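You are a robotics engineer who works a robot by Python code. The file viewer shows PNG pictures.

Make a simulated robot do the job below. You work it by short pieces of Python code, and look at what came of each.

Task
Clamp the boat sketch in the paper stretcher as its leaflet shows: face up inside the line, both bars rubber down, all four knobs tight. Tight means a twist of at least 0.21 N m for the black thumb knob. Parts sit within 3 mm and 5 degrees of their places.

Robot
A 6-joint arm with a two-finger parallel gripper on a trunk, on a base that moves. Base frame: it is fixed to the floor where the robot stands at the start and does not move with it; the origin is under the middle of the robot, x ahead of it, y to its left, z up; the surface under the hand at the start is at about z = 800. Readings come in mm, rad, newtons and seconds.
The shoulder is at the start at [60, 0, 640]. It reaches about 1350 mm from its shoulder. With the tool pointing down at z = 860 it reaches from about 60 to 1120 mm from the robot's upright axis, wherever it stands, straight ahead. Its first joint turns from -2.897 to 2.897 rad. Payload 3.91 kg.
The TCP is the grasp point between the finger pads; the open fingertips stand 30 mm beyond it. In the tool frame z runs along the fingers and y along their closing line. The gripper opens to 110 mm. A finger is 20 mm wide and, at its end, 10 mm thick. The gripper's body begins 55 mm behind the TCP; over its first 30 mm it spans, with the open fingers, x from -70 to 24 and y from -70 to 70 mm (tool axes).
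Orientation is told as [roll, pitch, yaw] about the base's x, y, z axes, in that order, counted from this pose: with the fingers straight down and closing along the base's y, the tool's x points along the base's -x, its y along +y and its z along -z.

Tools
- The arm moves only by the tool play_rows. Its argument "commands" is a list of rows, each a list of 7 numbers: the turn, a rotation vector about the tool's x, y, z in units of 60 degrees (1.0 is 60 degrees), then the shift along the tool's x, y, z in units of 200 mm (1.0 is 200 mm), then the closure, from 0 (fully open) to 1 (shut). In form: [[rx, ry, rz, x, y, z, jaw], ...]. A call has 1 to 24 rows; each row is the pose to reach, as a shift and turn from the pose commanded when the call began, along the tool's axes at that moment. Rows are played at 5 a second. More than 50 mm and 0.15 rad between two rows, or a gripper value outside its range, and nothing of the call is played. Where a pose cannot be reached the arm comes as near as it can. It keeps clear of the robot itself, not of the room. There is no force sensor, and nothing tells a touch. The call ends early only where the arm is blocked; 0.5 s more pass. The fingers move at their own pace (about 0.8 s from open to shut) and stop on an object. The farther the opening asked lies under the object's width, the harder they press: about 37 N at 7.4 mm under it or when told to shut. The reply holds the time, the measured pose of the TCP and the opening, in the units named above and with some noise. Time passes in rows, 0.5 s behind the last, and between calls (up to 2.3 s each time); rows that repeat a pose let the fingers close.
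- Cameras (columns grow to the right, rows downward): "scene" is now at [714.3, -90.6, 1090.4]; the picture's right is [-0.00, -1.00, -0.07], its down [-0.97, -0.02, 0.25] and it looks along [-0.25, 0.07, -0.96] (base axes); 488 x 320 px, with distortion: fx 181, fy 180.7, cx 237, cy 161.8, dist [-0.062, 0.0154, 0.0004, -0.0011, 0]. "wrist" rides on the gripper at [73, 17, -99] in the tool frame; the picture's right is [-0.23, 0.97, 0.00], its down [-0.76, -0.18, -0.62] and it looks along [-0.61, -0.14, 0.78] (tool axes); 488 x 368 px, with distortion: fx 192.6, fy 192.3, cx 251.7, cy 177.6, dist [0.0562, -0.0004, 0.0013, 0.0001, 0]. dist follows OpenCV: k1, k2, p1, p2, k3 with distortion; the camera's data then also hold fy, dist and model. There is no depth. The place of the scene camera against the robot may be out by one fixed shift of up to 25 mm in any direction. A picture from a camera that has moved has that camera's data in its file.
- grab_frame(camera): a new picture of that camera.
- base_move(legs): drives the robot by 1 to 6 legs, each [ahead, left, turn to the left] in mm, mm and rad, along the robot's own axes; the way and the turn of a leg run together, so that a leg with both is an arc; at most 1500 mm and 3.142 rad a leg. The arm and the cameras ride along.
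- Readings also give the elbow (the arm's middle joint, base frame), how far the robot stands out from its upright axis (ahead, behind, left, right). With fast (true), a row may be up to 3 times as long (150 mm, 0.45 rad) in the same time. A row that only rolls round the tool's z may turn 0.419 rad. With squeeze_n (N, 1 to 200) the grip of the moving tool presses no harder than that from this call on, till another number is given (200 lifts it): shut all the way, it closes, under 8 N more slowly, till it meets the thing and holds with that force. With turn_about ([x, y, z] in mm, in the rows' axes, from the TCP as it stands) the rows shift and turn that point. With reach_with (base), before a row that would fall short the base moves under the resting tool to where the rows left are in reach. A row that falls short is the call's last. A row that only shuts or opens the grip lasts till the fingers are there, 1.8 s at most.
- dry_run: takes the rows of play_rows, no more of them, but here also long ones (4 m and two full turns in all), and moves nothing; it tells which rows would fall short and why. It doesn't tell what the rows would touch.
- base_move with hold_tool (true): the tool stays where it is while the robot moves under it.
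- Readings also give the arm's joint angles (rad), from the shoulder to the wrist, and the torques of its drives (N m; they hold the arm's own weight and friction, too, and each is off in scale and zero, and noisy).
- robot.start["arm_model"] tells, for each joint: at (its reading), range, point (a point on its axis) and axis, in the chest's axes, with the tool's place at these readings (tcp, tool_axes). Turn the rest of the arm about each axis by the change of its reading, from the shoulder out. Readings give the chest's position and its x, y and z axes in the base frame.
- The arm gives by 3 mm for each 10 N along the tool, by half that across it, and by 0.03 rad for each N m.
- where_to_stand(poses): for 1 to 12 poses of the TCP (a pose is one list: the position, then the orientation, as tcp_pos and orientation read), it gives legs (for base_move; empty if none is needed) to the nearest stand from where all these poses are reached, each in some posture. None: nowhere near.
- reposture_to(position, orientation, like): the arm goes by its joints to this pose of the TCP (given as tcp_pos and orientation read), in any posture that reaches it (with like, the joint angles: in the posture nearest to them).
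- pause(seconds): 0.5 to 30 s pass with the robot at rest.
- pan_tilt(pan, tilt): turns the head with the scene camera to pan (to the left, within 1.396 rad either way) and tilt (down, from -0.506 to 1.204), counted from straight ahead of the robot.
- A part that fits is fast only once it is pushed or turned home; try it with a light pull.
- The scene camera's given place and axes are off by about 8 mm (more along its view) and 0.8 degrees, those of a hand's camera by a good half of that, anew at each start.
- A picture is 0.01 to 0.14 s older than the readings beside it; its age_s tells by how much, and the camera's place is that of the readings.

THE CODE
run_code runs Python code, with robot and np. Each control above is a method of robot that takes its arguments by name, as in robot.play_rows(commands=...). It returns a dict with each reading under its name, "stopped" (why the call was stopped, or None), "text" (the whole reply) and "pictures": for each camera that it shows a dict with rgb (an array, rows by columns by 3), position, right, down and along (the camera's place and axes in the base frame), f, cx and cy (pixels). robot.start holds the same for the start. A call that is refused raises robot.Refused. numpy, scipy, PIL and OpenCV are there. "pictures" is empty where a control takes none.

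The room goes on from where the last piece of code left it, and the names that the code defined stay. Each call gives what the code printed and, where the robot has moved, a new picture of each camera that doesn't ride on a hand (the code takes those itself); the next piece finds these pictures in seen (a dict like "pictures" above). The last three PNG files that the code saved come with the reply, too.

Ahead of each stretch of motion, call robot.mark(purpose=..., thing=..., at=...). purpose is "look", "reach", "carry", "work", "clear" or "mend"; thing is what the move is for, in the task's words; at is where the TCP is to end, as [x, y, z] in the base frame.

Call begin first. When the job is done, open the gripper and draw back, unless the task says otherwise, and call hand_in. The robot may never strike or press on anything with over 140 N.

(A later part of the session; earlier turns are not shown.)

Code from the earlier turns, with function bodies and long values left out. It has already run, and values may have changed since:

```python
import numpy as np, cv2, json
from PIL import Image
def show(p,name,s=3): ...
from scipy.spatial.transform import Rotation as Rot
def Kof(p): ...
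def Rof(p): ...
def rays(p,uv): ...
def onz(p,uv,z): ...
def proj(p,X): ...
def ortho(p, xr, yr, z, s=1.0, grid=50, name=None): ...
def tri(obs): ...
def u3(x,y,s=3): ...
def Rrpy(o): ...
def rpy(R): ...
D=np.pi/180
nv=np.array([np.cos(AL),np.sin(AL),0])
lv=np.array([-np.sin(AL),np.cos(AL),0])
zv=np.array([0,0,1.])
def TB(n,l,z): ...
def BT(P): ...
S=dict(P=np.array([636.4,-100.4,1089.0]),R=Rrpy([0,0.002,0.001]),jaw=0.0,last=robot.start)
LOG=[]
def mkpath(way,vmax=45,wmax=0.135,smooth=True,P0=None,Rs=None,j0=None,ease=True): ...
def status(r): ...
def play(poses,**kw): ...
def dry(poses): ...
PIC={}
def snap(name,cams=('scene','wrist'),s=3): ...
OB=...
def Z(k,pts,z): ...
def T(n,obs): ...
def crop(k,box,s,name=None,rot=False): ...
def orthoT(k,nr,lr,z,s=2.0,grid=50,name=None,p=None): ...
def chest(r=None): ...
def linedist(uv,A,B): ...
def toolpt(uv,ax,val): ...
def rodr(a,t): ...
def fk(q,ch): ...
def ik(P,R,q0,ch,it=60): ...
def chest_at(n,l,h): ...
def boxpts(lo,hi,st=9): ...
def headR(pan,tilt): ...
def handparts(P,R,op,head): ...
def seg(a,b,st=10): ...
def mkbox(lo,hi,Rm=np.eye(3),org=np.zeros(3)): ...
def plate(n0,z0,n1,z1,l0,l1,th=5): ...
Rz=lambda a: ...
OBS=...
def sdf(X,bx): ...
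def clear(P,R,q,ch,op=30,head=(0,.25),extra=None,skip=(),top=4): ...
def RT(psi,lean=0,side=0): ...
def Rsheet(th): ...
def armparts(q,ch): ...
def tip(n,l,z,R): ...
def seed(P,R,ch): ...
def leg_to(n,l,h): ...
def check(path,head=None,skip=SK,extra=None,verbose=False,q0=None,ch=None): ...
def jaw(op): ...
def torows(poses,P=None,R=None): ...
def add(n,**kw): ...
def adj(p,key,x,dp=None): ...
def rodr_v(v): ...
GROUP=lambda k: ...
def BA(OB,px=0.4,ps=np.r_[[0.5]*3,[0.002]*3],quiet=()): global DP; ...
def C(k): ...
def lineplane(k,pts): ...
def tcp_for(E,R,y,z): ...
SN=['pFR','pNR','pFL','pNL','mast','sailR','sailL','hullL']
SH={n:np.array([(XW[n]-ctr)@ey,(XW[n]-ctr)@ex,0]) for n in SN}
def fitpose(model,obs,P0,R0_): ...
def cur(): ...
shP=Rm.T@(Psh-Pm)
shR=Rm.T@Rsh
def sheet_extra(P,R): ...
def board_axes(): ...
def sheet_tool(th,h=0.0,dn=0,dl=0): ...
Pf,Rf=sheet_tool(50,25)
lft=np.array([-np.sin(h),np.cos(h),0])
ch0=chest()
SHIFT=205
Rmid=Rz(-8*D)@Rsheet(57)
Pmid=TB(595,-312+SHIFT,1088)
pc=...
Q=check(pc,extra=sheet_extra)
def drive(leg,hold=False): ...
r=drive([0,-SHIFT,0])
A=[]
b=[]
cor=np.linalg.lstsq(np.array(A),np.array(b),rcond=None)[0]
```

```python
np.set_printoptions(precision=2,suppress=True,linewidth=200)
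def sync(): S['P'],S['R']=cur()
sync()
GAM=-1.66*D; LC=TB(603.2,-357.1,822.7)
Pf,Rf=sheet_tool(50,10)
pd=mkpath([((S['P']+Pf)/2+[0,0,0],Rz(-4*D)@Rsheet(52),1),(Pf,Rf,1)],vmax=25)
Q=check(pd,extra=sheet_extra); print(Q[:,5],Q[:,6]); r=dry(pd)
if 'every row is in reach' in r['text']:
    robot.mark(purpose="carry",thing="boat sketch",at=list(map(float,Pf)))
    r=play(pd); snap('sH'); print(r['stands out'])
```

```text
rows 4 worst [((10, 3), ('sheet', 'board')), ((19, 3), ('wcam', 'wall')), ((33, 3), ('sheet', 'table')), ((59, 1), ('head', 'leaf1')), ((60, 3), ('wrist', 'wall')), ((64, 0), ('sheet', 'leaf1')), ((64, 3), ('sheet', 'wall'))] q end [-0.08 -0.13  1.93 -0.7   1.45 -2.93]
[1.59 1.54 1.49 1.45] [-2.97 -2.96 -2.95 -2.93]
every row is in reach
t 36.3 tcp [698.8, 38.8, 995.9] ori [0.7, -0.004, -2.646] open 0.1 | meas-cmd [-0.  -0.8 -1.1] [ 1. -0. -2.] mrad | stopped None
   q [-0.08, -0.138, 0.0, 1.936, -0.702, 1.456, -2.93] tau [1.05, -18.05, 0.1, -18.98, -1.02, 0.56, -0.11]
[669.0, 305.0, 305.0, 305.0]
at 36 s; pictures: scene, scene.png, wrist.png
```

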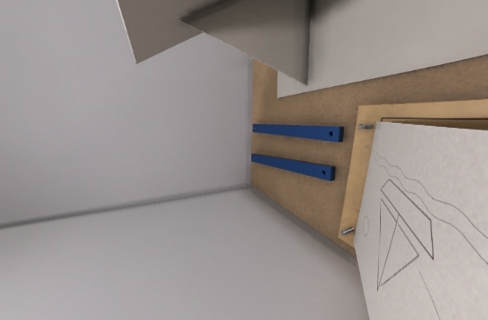

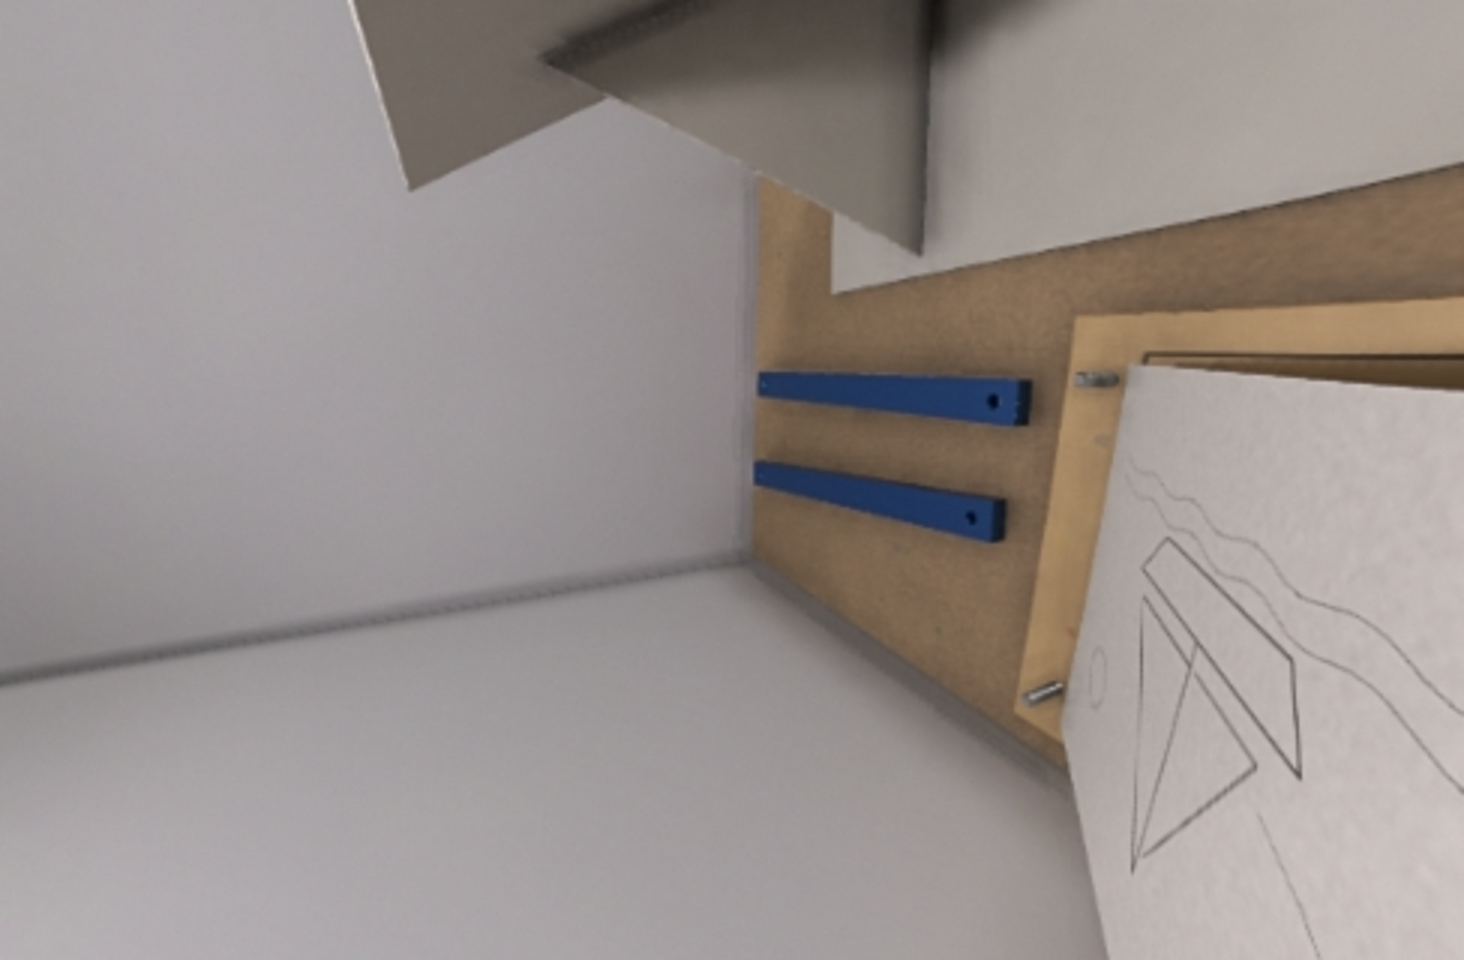

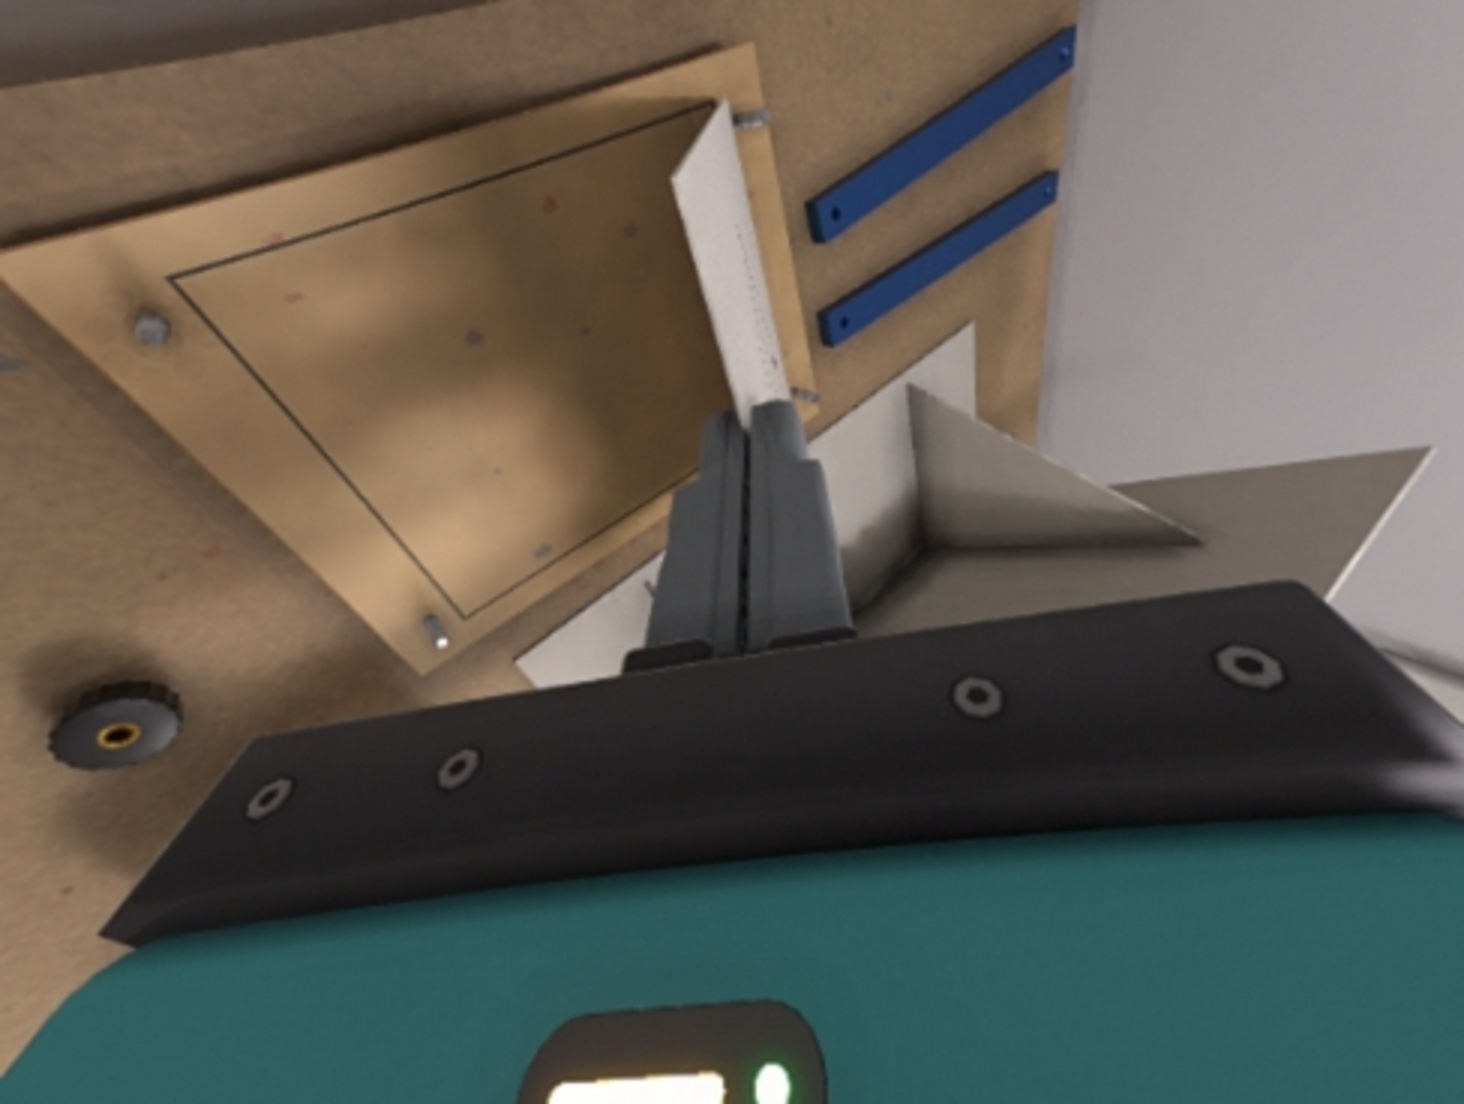

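```python
print([l['head pan, tilt'] for l in LOG[-5:]], robot.grab_frame(camera='scene')['text'])
for k in ('sE_s','sF_s','sG_s','sH_s'):
    p=PIC[k]; Rt=Rrpy(p['reading']['orientation']); print(k,Rt.T@(p['position']-np.array(p['reading']['tcp_pos'])),Rt.T@p['along']*100,p['age_s'])
add('lFL',sH_w=(171,279)); add('lNL',sH_w=(466,617)); add('lNR',sH_s=(1146,355)); add('bNR',sH_s=(1075,317)); add('bFR',sH_s=(1014,711),sH_w=(753,42)); add('bNL',sH_w=(424,675))
add('spot',sH_w=(543,551)); add('spot2',sH_w=(473,338)); add('h1',sH_s=(993,401),sH_w=(843,322)); add('h3',sH_s=(971,517),sH_w=(835,214)); add('h2',sH_w=(1047,190)); add('h4',sH_w=(1063,53))
add('k2',sH_w=(118,735)); add('LTR',sH_s=(410,190),sH_w=(1433,448)); add('ribfoot',sH_s=(921,255),sH_w=(909,384)); add('sNL',sH_w=(441,641)); add('sFL',sH_w=(150,329)); add('sNR',sH_s=(1079,379),sH_w=(815,397)); add('sFR',sH_s=(1029,698),sH_w=(765,117))
np.set_printoptions(precision=1,suppress=True,linewidth=200)
xc,XW=BA(OB,quiet=('kTL','kBL','kBR','cross','cross1','mast','sailR','sailL','hullL','pFR','pNR','pFL','pNL','LBR','LBL','TC','yel','L2TR','L2BR'))
Pm,Rm=cur()
Psh,Rsh=fitpose(SH,[('sH_s','pNR',(1129,365)),('sH_s','mast',(1133,873)),('sH_s','sailR',(1144,595)),('sH_s','sailL',(1256,768)),('sH_s','hullL',(1300,779)),('sH_w','pFR',(725,99)),('sH_w','pFL',(673,178))],Pm+Rm@shP,Rm@shR)
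print('in tool',Rm.T@(Psh-Pm),Rot.from_matrix(shR.T@Rm.T@Rsh).as_rotvec()/D)
for n in SN[:4]: print(n,BT(Psh+Rsh@SH[n]),BT(Pm+Rm@(shP+shR@SH[n])))
```

```text
[[0.452, 0.25], [0.452, 0.25], [0.452, 0.25], [0.452, 0.25], [0.452, 0.25]] taken
sE_s [-79.02  56.46 -15.09] [24.66 42.05 87.31] 0.091
sF_s [-77.24  56.44 -15.97] [24.58 42.2  87.27] 0.097
sG_s [-78.08  55.78 -15.16] [24.53 42.29 87.23] 0.095
sH_s [-77.59  55.47 -16.28] [24.57 42.25 87.25] 0.087
cost 99.5 w [-3.  -1.4  4.8] [ 8.9  2.6 -2.1] s [ -3.2   1.3 -14.5] [ 5.7 -2.3 -0.4] tool [-0.5  0.  -0.1] base [ -7.3 -10.8 -10.8]
  pose l [0.1 0.2 0. ] [-0.6  2.2  0. ]
  pose p [-0.1 -0.1 -0.1] [-0.2 -0.4  0.4]
  pose sA [ 0.2 -0.2  0.3] [ 0.7 -0.4 -0.5]
  pose sB [-0.3  0.  -0.1] [ 0.8 -0.9  0.8]
  pose sF [-0.3  0.2 -0.1] [-0.3  0.3 -0.6]
  pose sG [-0.1  0.   1.3] [ 1.5  0.7 -1.1]
  pose sH [ 0.5 -0.2 -0.7] [-2.2 -1.9 -0.3]
lFR [ 675.6 -461.4  820.8] {}
lNR [ 524.3 -456.5  823. ] {}
lNL [ 530.2 -253.3  821.8] {}
lFL [ 680.9 -257.6  822.4] {}
bNR [ 509.5 -483.8  822.7] {'sH_s': np.float64(0.8)}
bFL [ 695.4 -230.6  822.5] {'p1_s': np.float64(0.7)}
bNL [ 516.8 -224.9  821.7] {'p1_s': np.float64(0.9)}
bFR [ 688.  -488.8  822.9] {}
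spot [ 537.6 -297.8  822.2] {}
spot2 [ 634.6 -322.2  822.2] {}
h1 [ 545.8 -529.1  809.4] {'sH_w': np.float64(0.7)}
h2 [ 543.4 -753.5  808.8] {}
h3 [ 606.5 -535.8  808.6] {'sH_s': np.float64(0.7), 'sH_w': np.float64(0.8)}
h4 [ 622.4 -759.5  808.7] {}
ribfoot [ 466.6 -591.5  801.5] {'p2_s': np.float64(0.9), 'sF_s': np.float64(0.7)}
LTR [ 436.8 -675.2 1062.4] {'sA_s': np.float64(0.7)}
k3 [471.9 238.4 815. ] {}
k2 [ 565.2 -149.7  816.3] {}
k1 [ 646.4 -128.5  815.8] {}
LTL [ 433.1 -256.2 1062.8] {'sA_s': np.float64(0.9), 'sB_s': np.float64(1.0)}
sNL [ 540.9 -243.   840.8] {'sH_w': np.float64(1.3)}
sFL [ 672.9 -246.3  838.4] {'p0_s': np.float64(0.9)}
sNR [ 533.3 -467.3  842.9] {'sF_w': np.float64(1.8), 'sG_s': np.float64(0.7), 'sH_w': np.float64(0.9)}
sFR [ 665.5 -471.6  841.3] {}
resid [[-0.6  0.8 -0.   0.1  0.2 -0.2  0.5]
 [-1.3  0.2  0.1 -0.4  0.1 -1.2 -0.3]]
in tool [-14.2  -0.7 115.2] [-0.2  0.7 -0.3]
pFR [ 675.9 -462.3  829.3] [ 674.2 -460.7  832. ]
pNR [ 527.  -458.4  831.2] [ 525.4 -455.9  832.1]
pFL [ 680.8 -332.6  983.3] [ 678.2 -331.5  986.4]
pNL [ 531.6 -328.4  985.6] [ 529.  -326.4  986.9]
at 36 s; pictures: none, as the robot has not moved
```

```python
old=PIC['sH_s']; oldw=PIC['sH_w']
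g=robot.grab_frame(camera='scene'); print({k:v for k,v in g.items() if k!='pictures'})
snap('sH2',s=0)
for a,b in ((old,PIC['sH2_s']),(oldw,PIC['sH2_w'])): print(a['position'],b['position'],(a['along']-b['along'])*1000,b['age_s'])
ims=[crop(k,(330,95,450,300),4) for k in ('sG_s','sH_s','sH2_s')]
W=Image.new('RGB',(1440,820)); [W.paste(im,(480*i,0)) for i,im in enumerate(ims)]; W.save('a.png')
ims=[crop(k,(200,10,290,150),5) for k in ('sG_w','sH_w','sH2_w')]
W=Image.new('RGB',(1350,700)); [W.paste(im,(450*i,0)) for i,im in enumerate(ims)]; W.save('b.png')
```

```text
{'stopped': None, 'text': 'taken', 'taken': ''}
[ 645.9  -26.1 1044.4] [ 645.9  -26.1 1044.4] [0. 0. 0.] 0.087
[ 739.7  120.5 1082.8] [ 739.7  120.5 1082.8] [0. 0. 0.] 0.097
at 36 s; pictures: a.png, b.png
```

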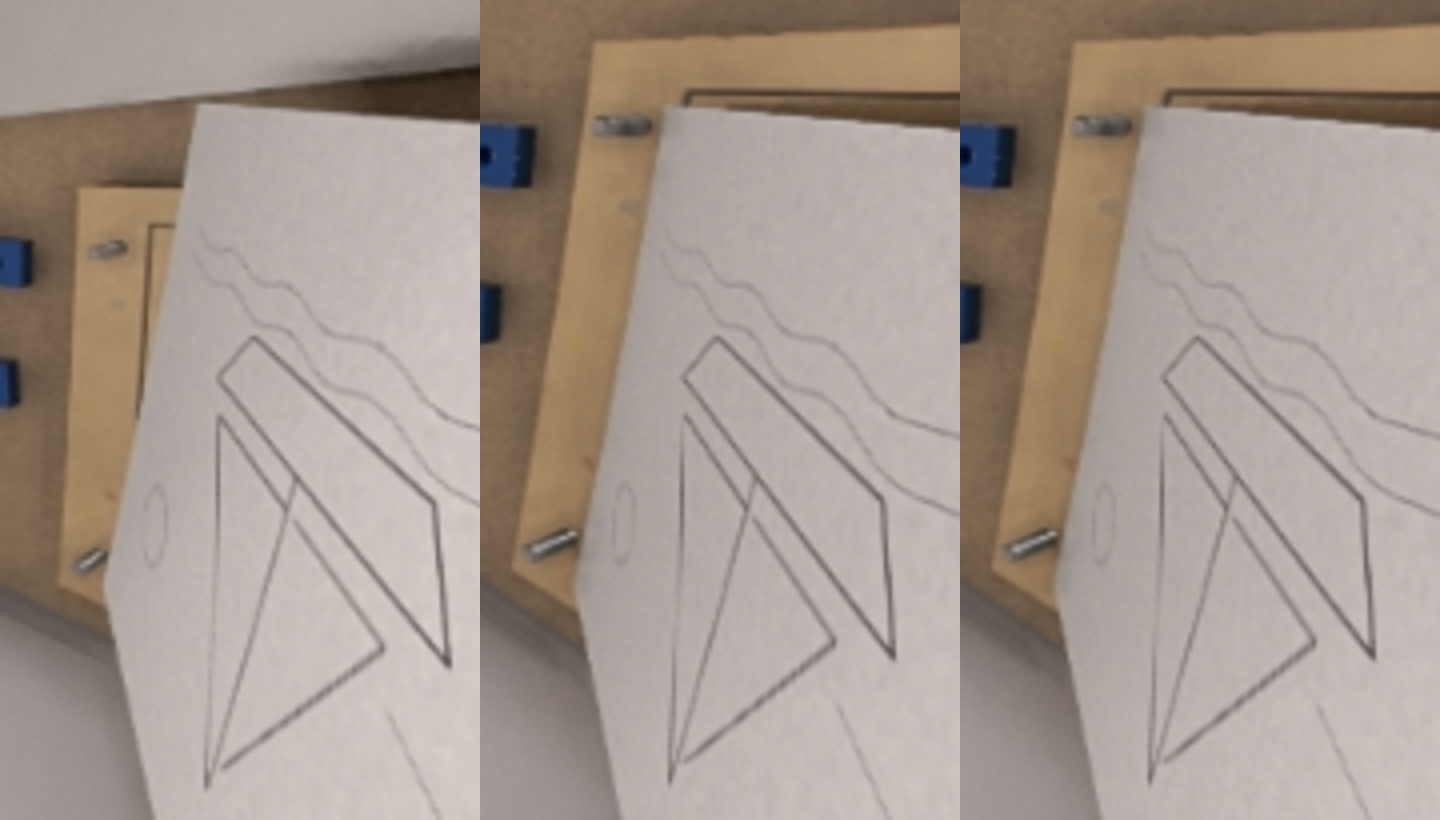

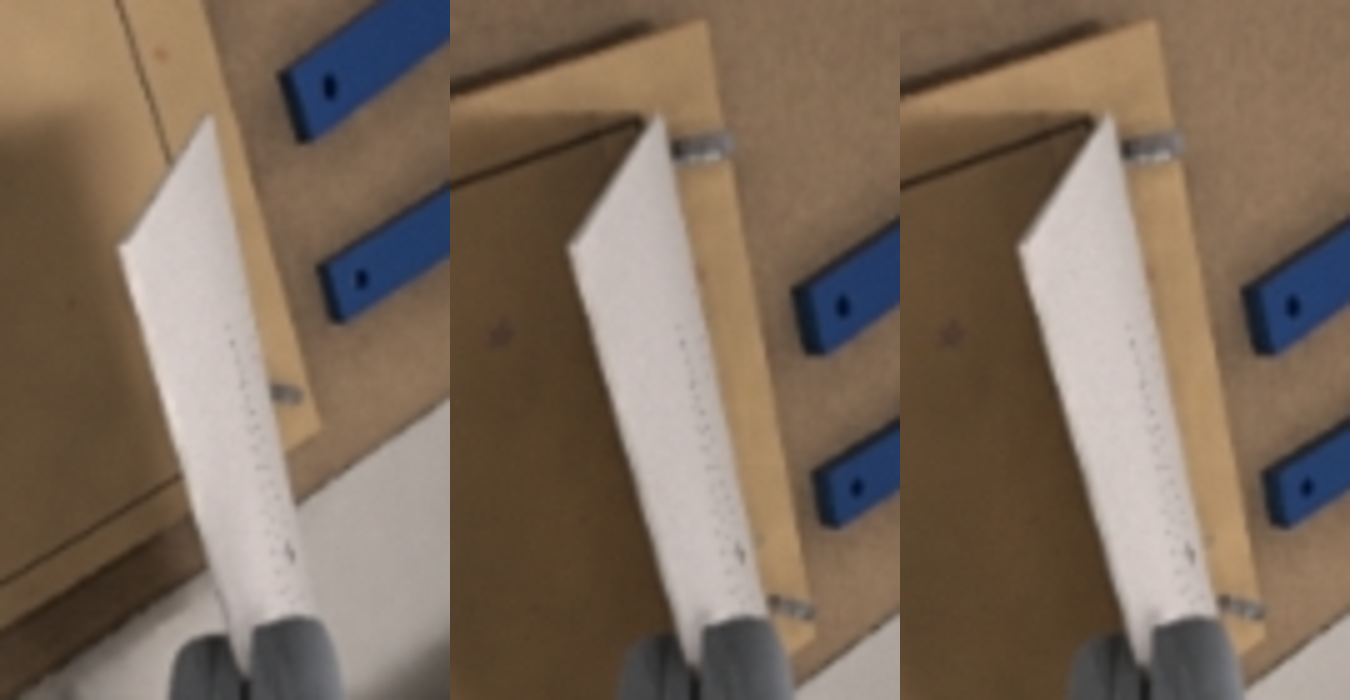

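```python
P=S['P']+TB(-1.0,2.0,-7.5)
robot.mark(purpose="carry",thing="boat sketch",at=list(map(float,P)))
r=play([((S['P']+P)/2-[0,0,1],S['R'],1),(P,S['R'],1)]); snap('sI',s=0)
a=crop('sI_s',(340,95,420,260),6); b=crop('sI_w',(200,10,290,150),7)
W=Image.new('RGB',(1110,990)); W.paste(a,(0,0)); W.paste(b,(480,0)); W.save('a.png')
```

```text
t 37.0 tcp [698.4, 41.4, 990.1] ori [0.7, -0.002, -2.646] open 0.1 | meas-cmd [1.4 0.6 0.6] [ 2. -2. -2.] mrad | stopped None
   q [-0.086, -0.136, 0.0, 1.948, -0.703, 1.445, -2.918] tau [0.87, -18.21, 0.19, -18.62, -1.05, 0.63, -0.17]
at 37 s; pictures: scene, a.png
```

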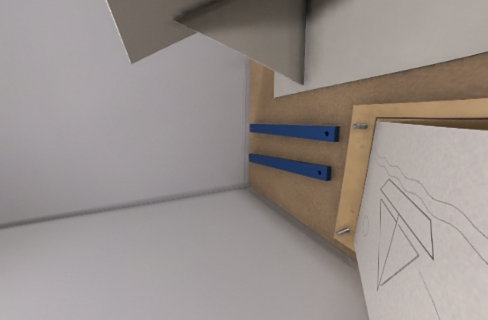

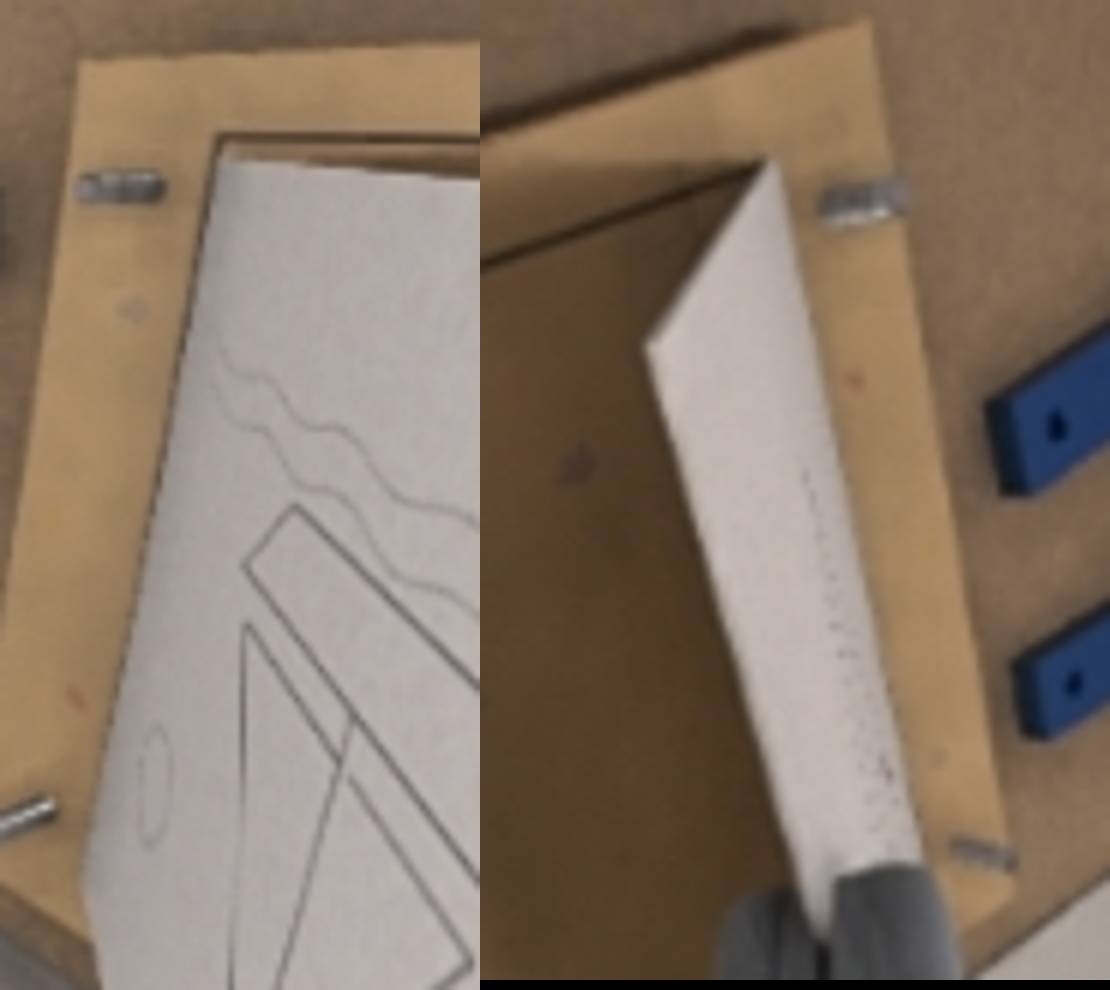

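```python
def cu(box,s,x,y): return (3*(box[0]+(x+.5)/s)-.5,3*(box[1]+(y+.5)/s)-.5)
bs=(340,95); bw=(200,10)
zb=822.3
print('line NR',Z('sI_s',[cu(bs,6,220,135),cu(bs,6,470,136)],zb),'sheet NR',Z('sI_s',[cu(bs,6,222,156)],zb),'line right',Z('sI_s',[cu(bs,6,170,400),cu(bs,6,112,730)],zb),'sheet FR',Z('sI_s',[cu(bs,6,84,875)],zb))
print('wrist: line far',Z('sI_w',[cu(bw,7,5,266),cu(bw,7,270,168)],zb),'sheet FR',Z('sI_w',[cu(bw,7,293,158)],zb))
T('FR',dict(sI_s=cu(bs,6,84,875),sI_w=cu(bw,7,293,158)))
T('stud foot FR',dict(sI_s=cu(bs,6,48,810),sI_w=cu(bw,7,350,208)))
T('board FR',dict(sI_s=(335.0*3+1,237*3+1),sI_w=cu(bw,7,387,18)))
```

```text
line NR [[ 523.9 -456.3  822.3]
 [ 524.6 -421.1  822.3]] sheet NR [[ 527.6 -455.6  822.3]] line right [[ 572.4 -458.7  822.3]
 [ 641.3 -460.   822.3]] sheet FR [[ 675.6 -460.7  822.3]]
wrist: line far [[ 675.9 -398.7  822.3]
 [ 674.6 -455.8  822.3]] sheet FR [[ 674.7 -461.4  822.3]]
FR nlz [ 674.8 -460.1  823.7] [0.2, 0.2]
stud foot FR nlz [ 664.7 -469.8  824.2] [0.4, 0.4]
board FR nlz [ 687.6 -487.9  822. ] [1.1, 1.1]
at 37 s; pictures: none, as the robot has not moved
```

```python
np.set_printoptions(precision=2,suppress=True,linewidth=200)
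ST=dict(NL=(540.9,-243.5),FL=(672.9,-246.5),NR=(533.5,-466.5),FR=(665,-470.5))
for k,(a,b) in ST.items(): OBS['s'+k]=mkbox([a-3,b-3,822],[a+3,b+3,842])
R=S['R']; P1=S['P']+TB(-1.7,0,-1.3); G=26; zE=14.4
n_,l_=board_axes(); E0=P1+R@np.array([0,-0.5,zE]); Lh=201.2; piv=E0-Lh*(l_*np.cos(50*D)+zv*np.sin(50*D)); print('pivot',BT(piv))
rows=[(P1,R,1.0),(P1,R,1.0),(P1,R,jaw(G))]
for ph in (44,40,35,30,25,20,15,11,8,6.2):
    E=piv+Lh*(l_*np.cos(ph*D)+zv*np.sin(ph*D)); rows.append((tcp_for(E,R,-G/2,zE),R,jaw(G)))
check(rows,skip=[],verbose=False); print('low corner',BT(rows[-1][0]+R@[0,-G/2-10,30]))
robot.mark(purpose="carry",thing="boat sketch",at=list(map(float,rows[-1][0])))
r=play(rows); snap('sJ')
```

```text
pivot [ 614.85 -457.83  822.7 ]
rows 13 worst [((4, 12), ('finger', 'board')), ((22, 0), ('wcam', 'wall')), ((24, 12), ('wrist', 'leaf2')), ((25, 12), ('head', 'cup')), ((26, 12), ('finger', 'table')), ((39, 11), ('finger', 'sFL')), ((61, 7), ('wrist', 'wall'))] q end [-0.2  -0.06  2.11 -0.71  1.33 -2.68]
low corner [ 620.46 -260.3   826.06]
t 40.3 tcp [667.1, 95.1, 864.8] ori [0.7, -0.004, -2.643] open 25.7 | meas-cmd [1.2 1.7 1. ] [ 1. -0.  1.] mrad | stopped None
   q [-0.204, -0.066, 0.0, 2.117, -0.707, 1.335, -2.674] tau [1.02, -21.2, 0.24, -18.06, -0.77, 0.72, -0.2]
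at 40 s; pictures: scene, scene.png, wrist.png
```

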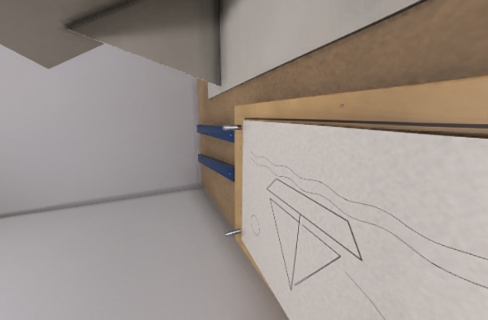

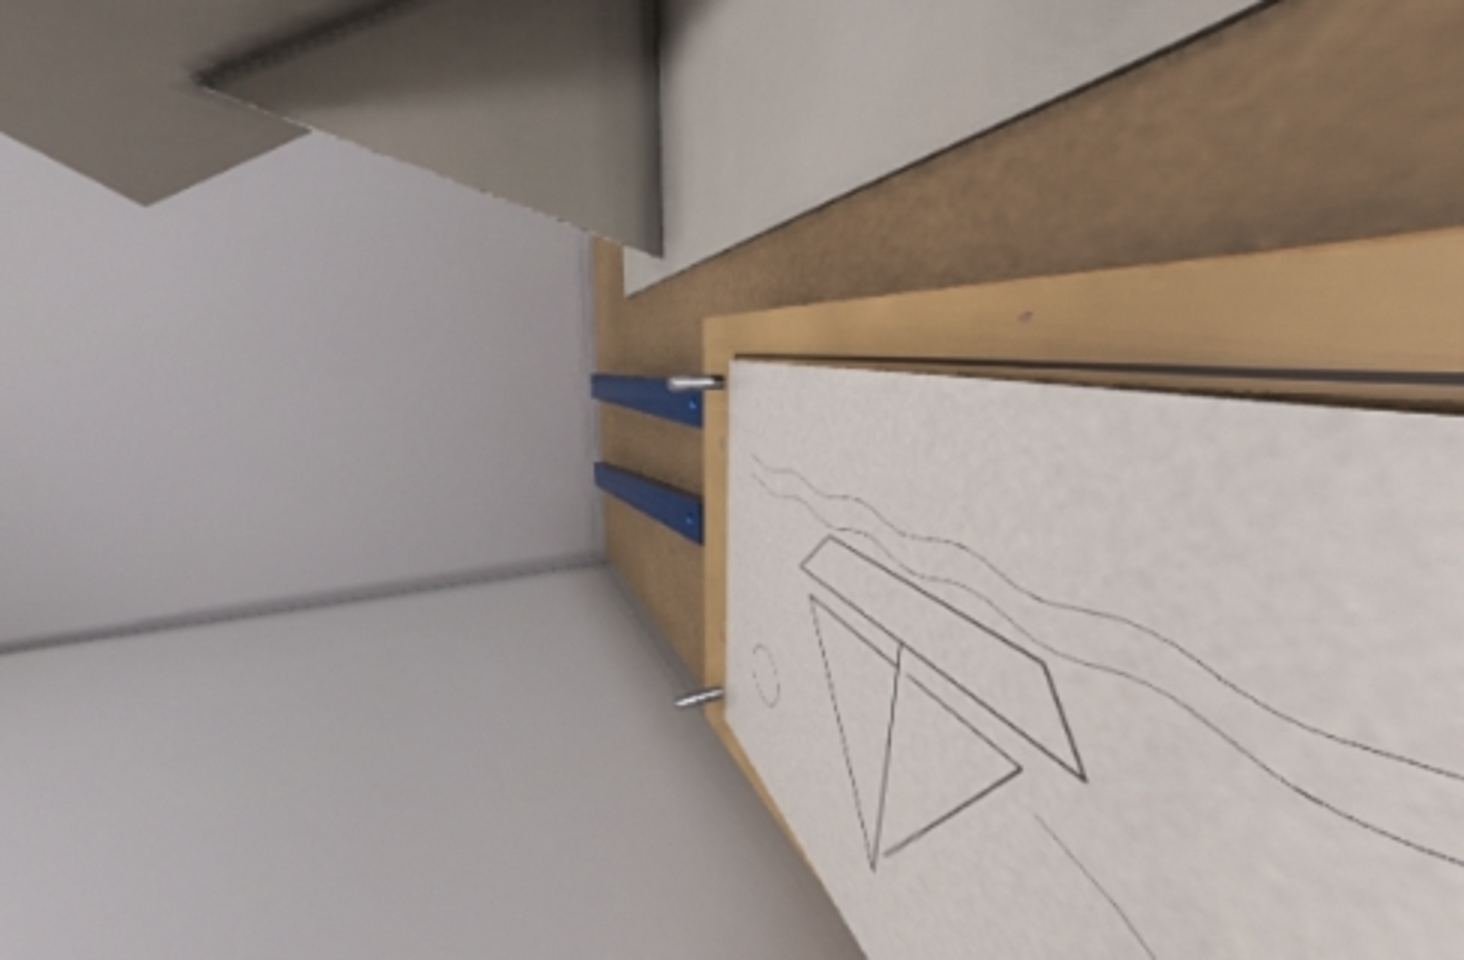

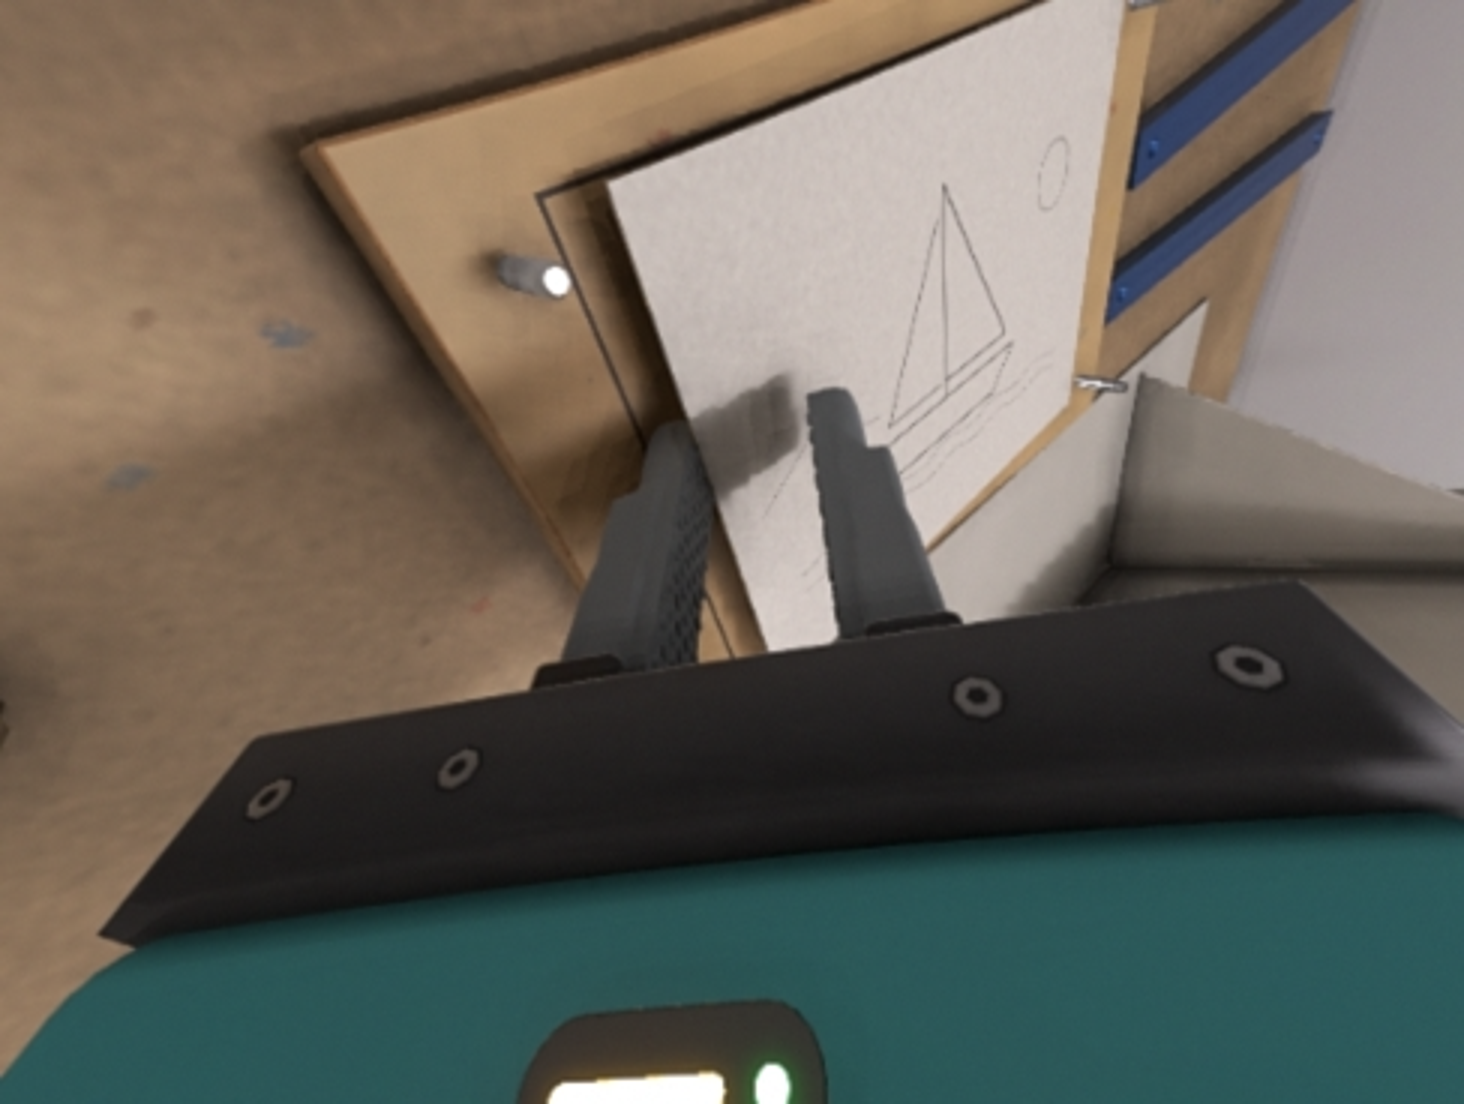

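```python
np.set_printoptions(precision=1,suppress=True,linewidth=200)
add('lFL',sJ_w=(539,196)); add('sFL',sJ_w=(557,281)); add('bFL',sJ_w=(316,143)); add('bNR',sJ_s=(703,319),sJ_w=(1094,396)); add('ribfoot',sJ_s=(662,256),sJ_w=(1142,374)); add('LTR',sJ_s=(146,207))
add('h1',sJ_s=(692,405),sJ_w=(1121,296)); add('h3',sJ_s=(689,520),sJ_w=(1153,150)); add('sNR',sJ_s=(671,383),sJ_w=(1125,386)); add('sFR',sJ_s=(677,703))
xc,XW=BA(OB,quiet=[n for n in OB if n[0] not in 'ls'])
Psh,Rsh=fitpose(SH,[('sJ_s','pNR',(731,360)),('sJ_s','pFR',(725,718)),('sJ_s','mast',(874,870)),('sJ_s','sailR',(811,595)),('sJ_s','sailL',(1021,769)),('sJ_s','hullL',(1086,780)),('sJ_w','pFL',(609,184)),('sJ_w','mast',(944,184)),('sJ_w','sailR',(1004,333)),('sJ_w','sailL',(889,427)),('sJ_w','pNR',(1069,402))],LC+[0,0,10],np.c_[n_,l_,zv])
for n in SN[:4]: print(n,BT(Psh+Rsh@SH[n]))
print('centre',BT(Psh),'yaw',np.degrees(np.arctan2(Rsh[:,0]@lv,Rsh[:,0]@nv)))
print('near line',Z('sJ_s',[(737,356),(1000,363),(1460,379)],822.3),'left line',Z('sJ_w',[(539,196),(643,440),(733,655)],822.3))
```

```text
cost 132.8 w [-3.3 -1.5  5.7] [ 8.6  2.3 -2.5] s [ -3.4   1.5 -14.7] [ 5.4 -1.7 -0.3] tool [-0.5 -0.2  0.7] base [ -7.3 -10.8 -10.9]
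  pose l [0.2 0.2 0. ] [-0.4  2.2  0.1]
  pose p [-0.2 -0.   0.1] [-0.2 -0.5  0.7]
  pose sA [ 0.3 -0.2  0.3] [ 1.  -0.7 -0.4]
  pose sB [-0.2  0.  -0.1] [ 1.2 -0.4  1. ]
  pose sF [-0.2  0.1 -0. ] [-0.3  0.3 -0.4]
  pose sG [-0.1 -0.   1.8] [ 3.1  0.9 -1.1]
  pose sH [ 0.4 -0.2 -0.3] [-1.1 -1.6 -0.4]
  pose sJ [-0.1  0.  -0.8] [-2.4 -1.2 -0.3]
lFR [ 675.3 -461.3  821. ] {}
lNR [ 524.4 -456.3  823. ] {}
lNL [ 530.3 -253.6  821.9] {}
lFL [ 680.8 -257.9  822.4] {}
spot [ 537.6 -297.9  822.3] {}
spot2 [ 634.4 -322.3  822.3] {}
sailR [377.6  38.1 820.6] {}
sailL [377.2 107.7 820.3] {'sA_w': np.float64(0.8)}
sNL [ 540.9 -243.3  841. ] {'sH_w': np.float64(1.2)}
sFL [ 672.  -247.2  841.4] {'p0_w': np.float64(1.4), 'sG_w': np.float64(0.7), 'sH_w': np.float64(1.9), 'sJ_w': np.float64(1.3)}
sNR [ 533.4 -467.2  842.6] {'sF_w': np.float64(1.8), 'sG_s': np.float64(0.7), 'sH_w': np.float64(0.8)}
sFR [ 665.2 -471.2  842. ] {}
resid [[ 0.1  0.2 -1.  -0.3 -0.4 -0.1 -1.1 -0.2 -0.1  0.1 -1. ]
 [-0.4  0.4  0.1 -0.5 -0.4  0.1  0.  -0.2 -0.2  0.3  0.1]]
pFR [ 674.1 -464.1  823.1]
pNR [ 525.3 -458.9  822.4]
pFL [ 680.6 -263.4  838.9]
pNL [ 531.5 -257.8  838.2]
centre [ 602.9 -361.   830.6] yaw -1.8348785658741846
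near line [[ 524.4 -454.5  822.3]
 [ 527.4 -349.5  822.3]
 [ 529.1 -298.1  822.3]] left line [[ 680.9 -258.   822.3]
 [ 628.8 -256.4  822.3]
 [ 545.  -253.9  822.3]]
at 40 s; pictures: none, as the robot has not moved
```

```python
R=S['R']; P=S['P']
robot.mark(purpose="carry",thing="boat sketch",at=list(map(float,P+4*l_)))
r=play([(P,R,1.0),(P+2*l_,R,1.0),(P+4.5*l_,R,1.0)],squeeze_n=6); snap('sK')
```

```text
t 43.6 tcp [663.7, 99.2, 863.9] ori [0.701, -0.007, -2.647] open 5.4 | meas-cmd [-0.   1.8  0.1] [-1.  2. -3.] mrad | stopped None
   q [-0.213, -0.063, 0.0, 2.114, -0.702, 1.344, -2.67] tau [2.48, -21.41, 0.35, -17.09, -1.04, 1.11, -0.18]
at 44 s; pictures: scene, scene.png, wrist.png
```

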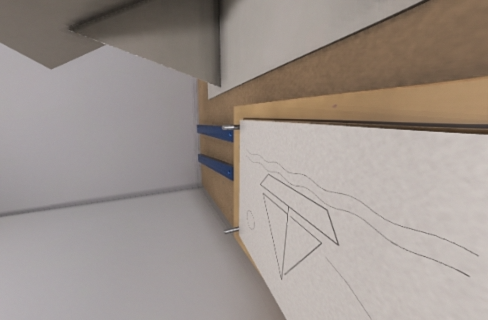

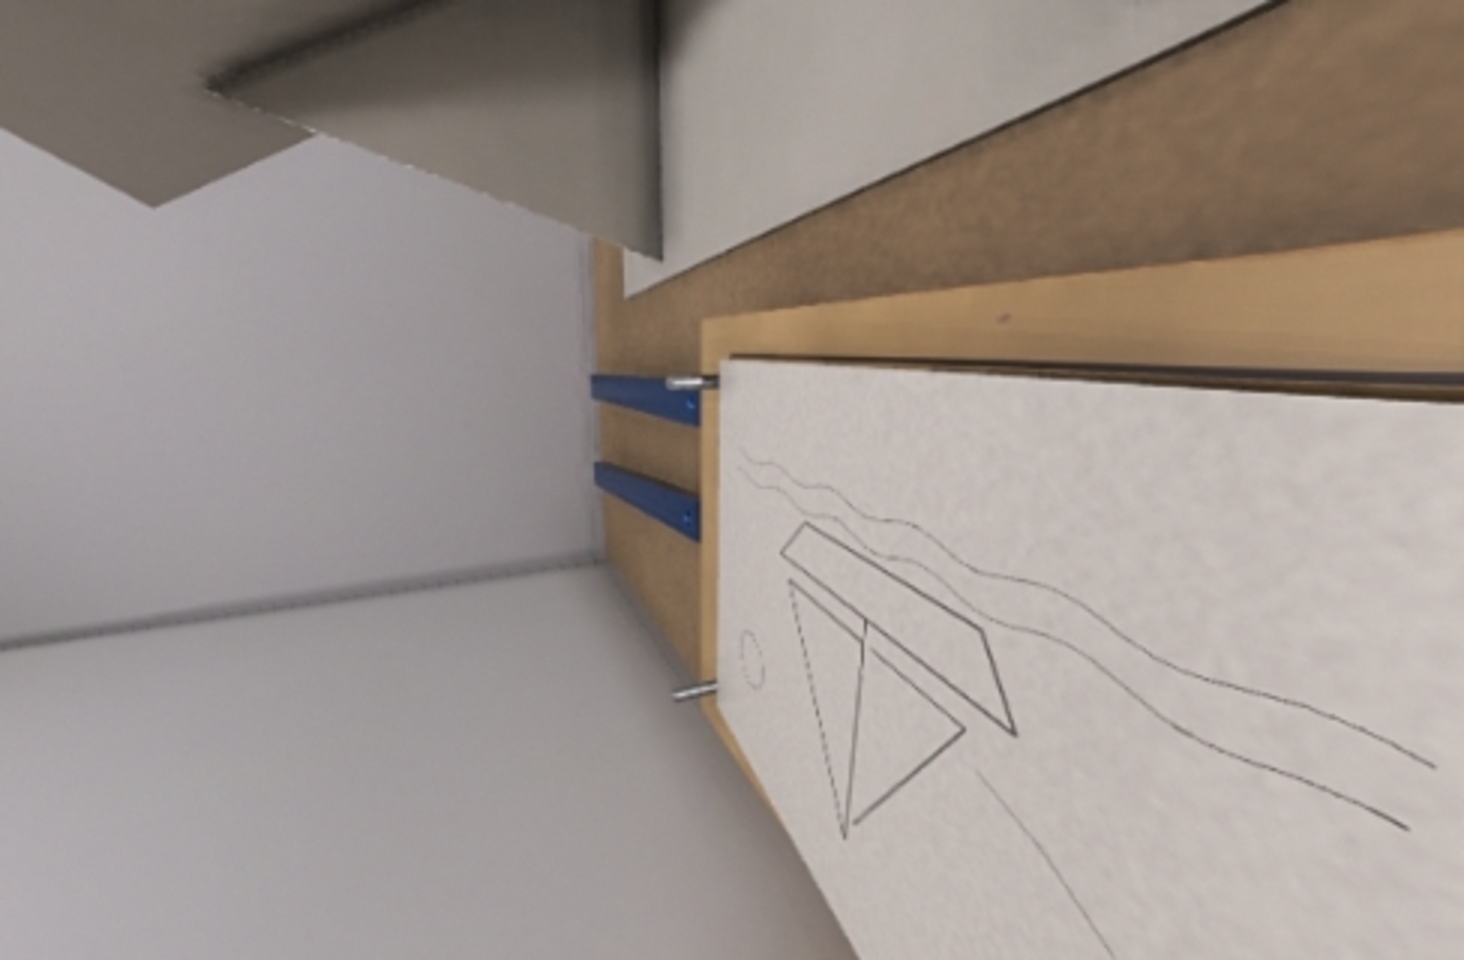

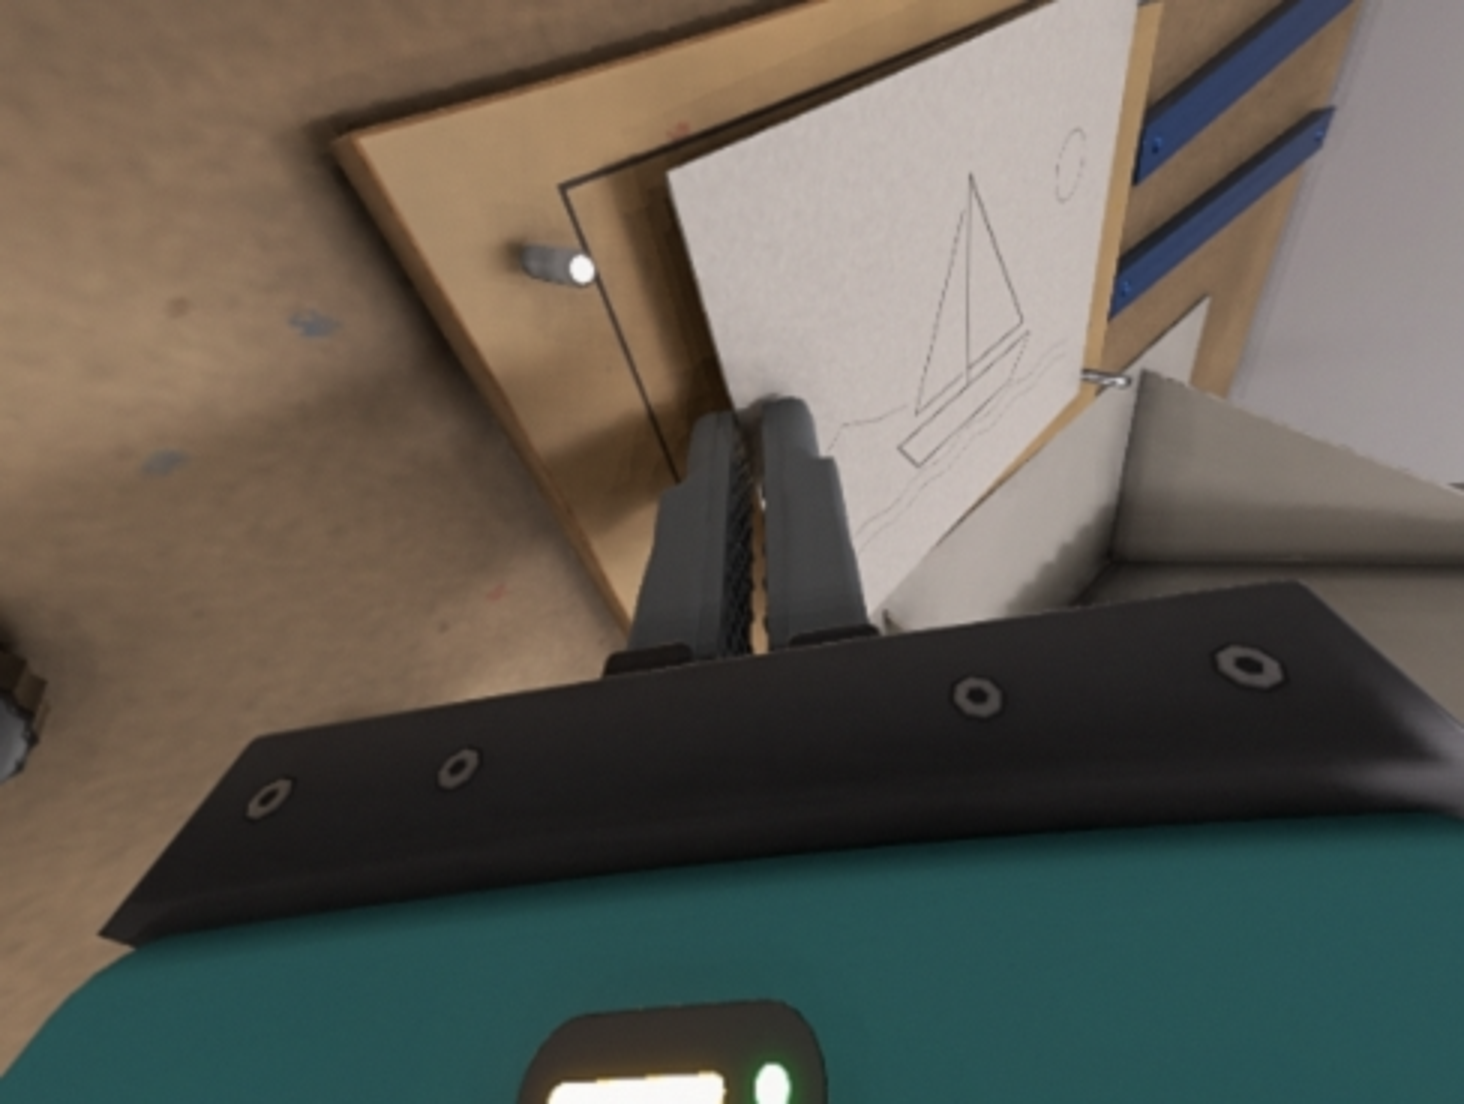

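```python
Psh,Rsh=fitpose(SH,[('sK_s','pNR',(720,360)),('sK_s','pFR',(716,704)),('sK_s','mast',(845,838)),('sK_s','sailR',(790,580)),('sK_s','sailL',(965,730)),('sK_s','hullL',(1016,736)),('sK_w','pFL',(668,172)),('sK_w','mast',(970,174)),('sK_w','sailR',(1023,323)),('sK_w','sailL',(916,415)),('sK_w','hullL',(898,449))],LC+[0,0,10],np.c_[n_,l_,zv])
for n in SN[:4]: print(n,BT(Psh+Rsh@SH[n]))
print('centre',BT(Psh),'yaw',np.degrees(np.arctan2(Rsh[:,0]@lv,Rsh[:,0]@nv)))
print('line FL',Z('sK_w',[(561,186)],822.3),'board NR',Z('sK_s',[(701,320)],822.7),XW['bNR']@nv,XW['bNR']@lv)
Pm,Rm=cur(); print('edge in tool',Rm.T@(Psh+Rsh@[16,100.8,0]-Pm))
```

```text
resid [[ 0.3  0.1 -1.5 -0.6 -1.  -0.5 -0.7 -0.7 -1.5 -1.  -0.6]
 [-1.2  0.5  0.7 -0.8 -0.2  0.   0.1 -0.  -0.4  0.1 -0.1]]
pFR [ 673.3 -468.3  824.3]
pNR [ 524.4 -463.7  823.4]
pFL [ 678.9 -268.   845.1]
pNL [ 529.7 -263.   844.2]
centre [ 601.5 -365.8  834.3] yaw -1.5997618240669866
line FL [[ 680.3 -258.6  822.3]] board NR [[ 509.7 -483.7  822.7]] 509.72064369598996 -483.61742185468324
edge in tool [-0.8 -2.  23.4]
at 44 s; pictures: none, as the robot has not moved
```

```python
R=S['R']; P=S['P']; d=8.3*l_+1.2*n_
robot.mark(purpose="mend",thing="boat sketch",at=list(map(float,P+d)))
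r=play([(P+d*f,R,1.0) for f in (0.35,0.7,1.0)],squeeze_n=6); snap('sL')
```

```text
t 44.6 tcp [660.6, 104.6, 864.5] ori [0.703, -0.007, -2.647] open 5.2 | meas-cmd [-0.1 -0.6  0.7] [-3.  1. -3.] mrad | stopped None
   q [-0.227, -0.059, 0.0, 2.11, -0.7, 1.351, -2.66] tau [1.09, -20.54, 0.03, -17.41, -0.73, 0.82, -0.1]
at 45 s; pictures: scene, scene.png, wrist.png
```

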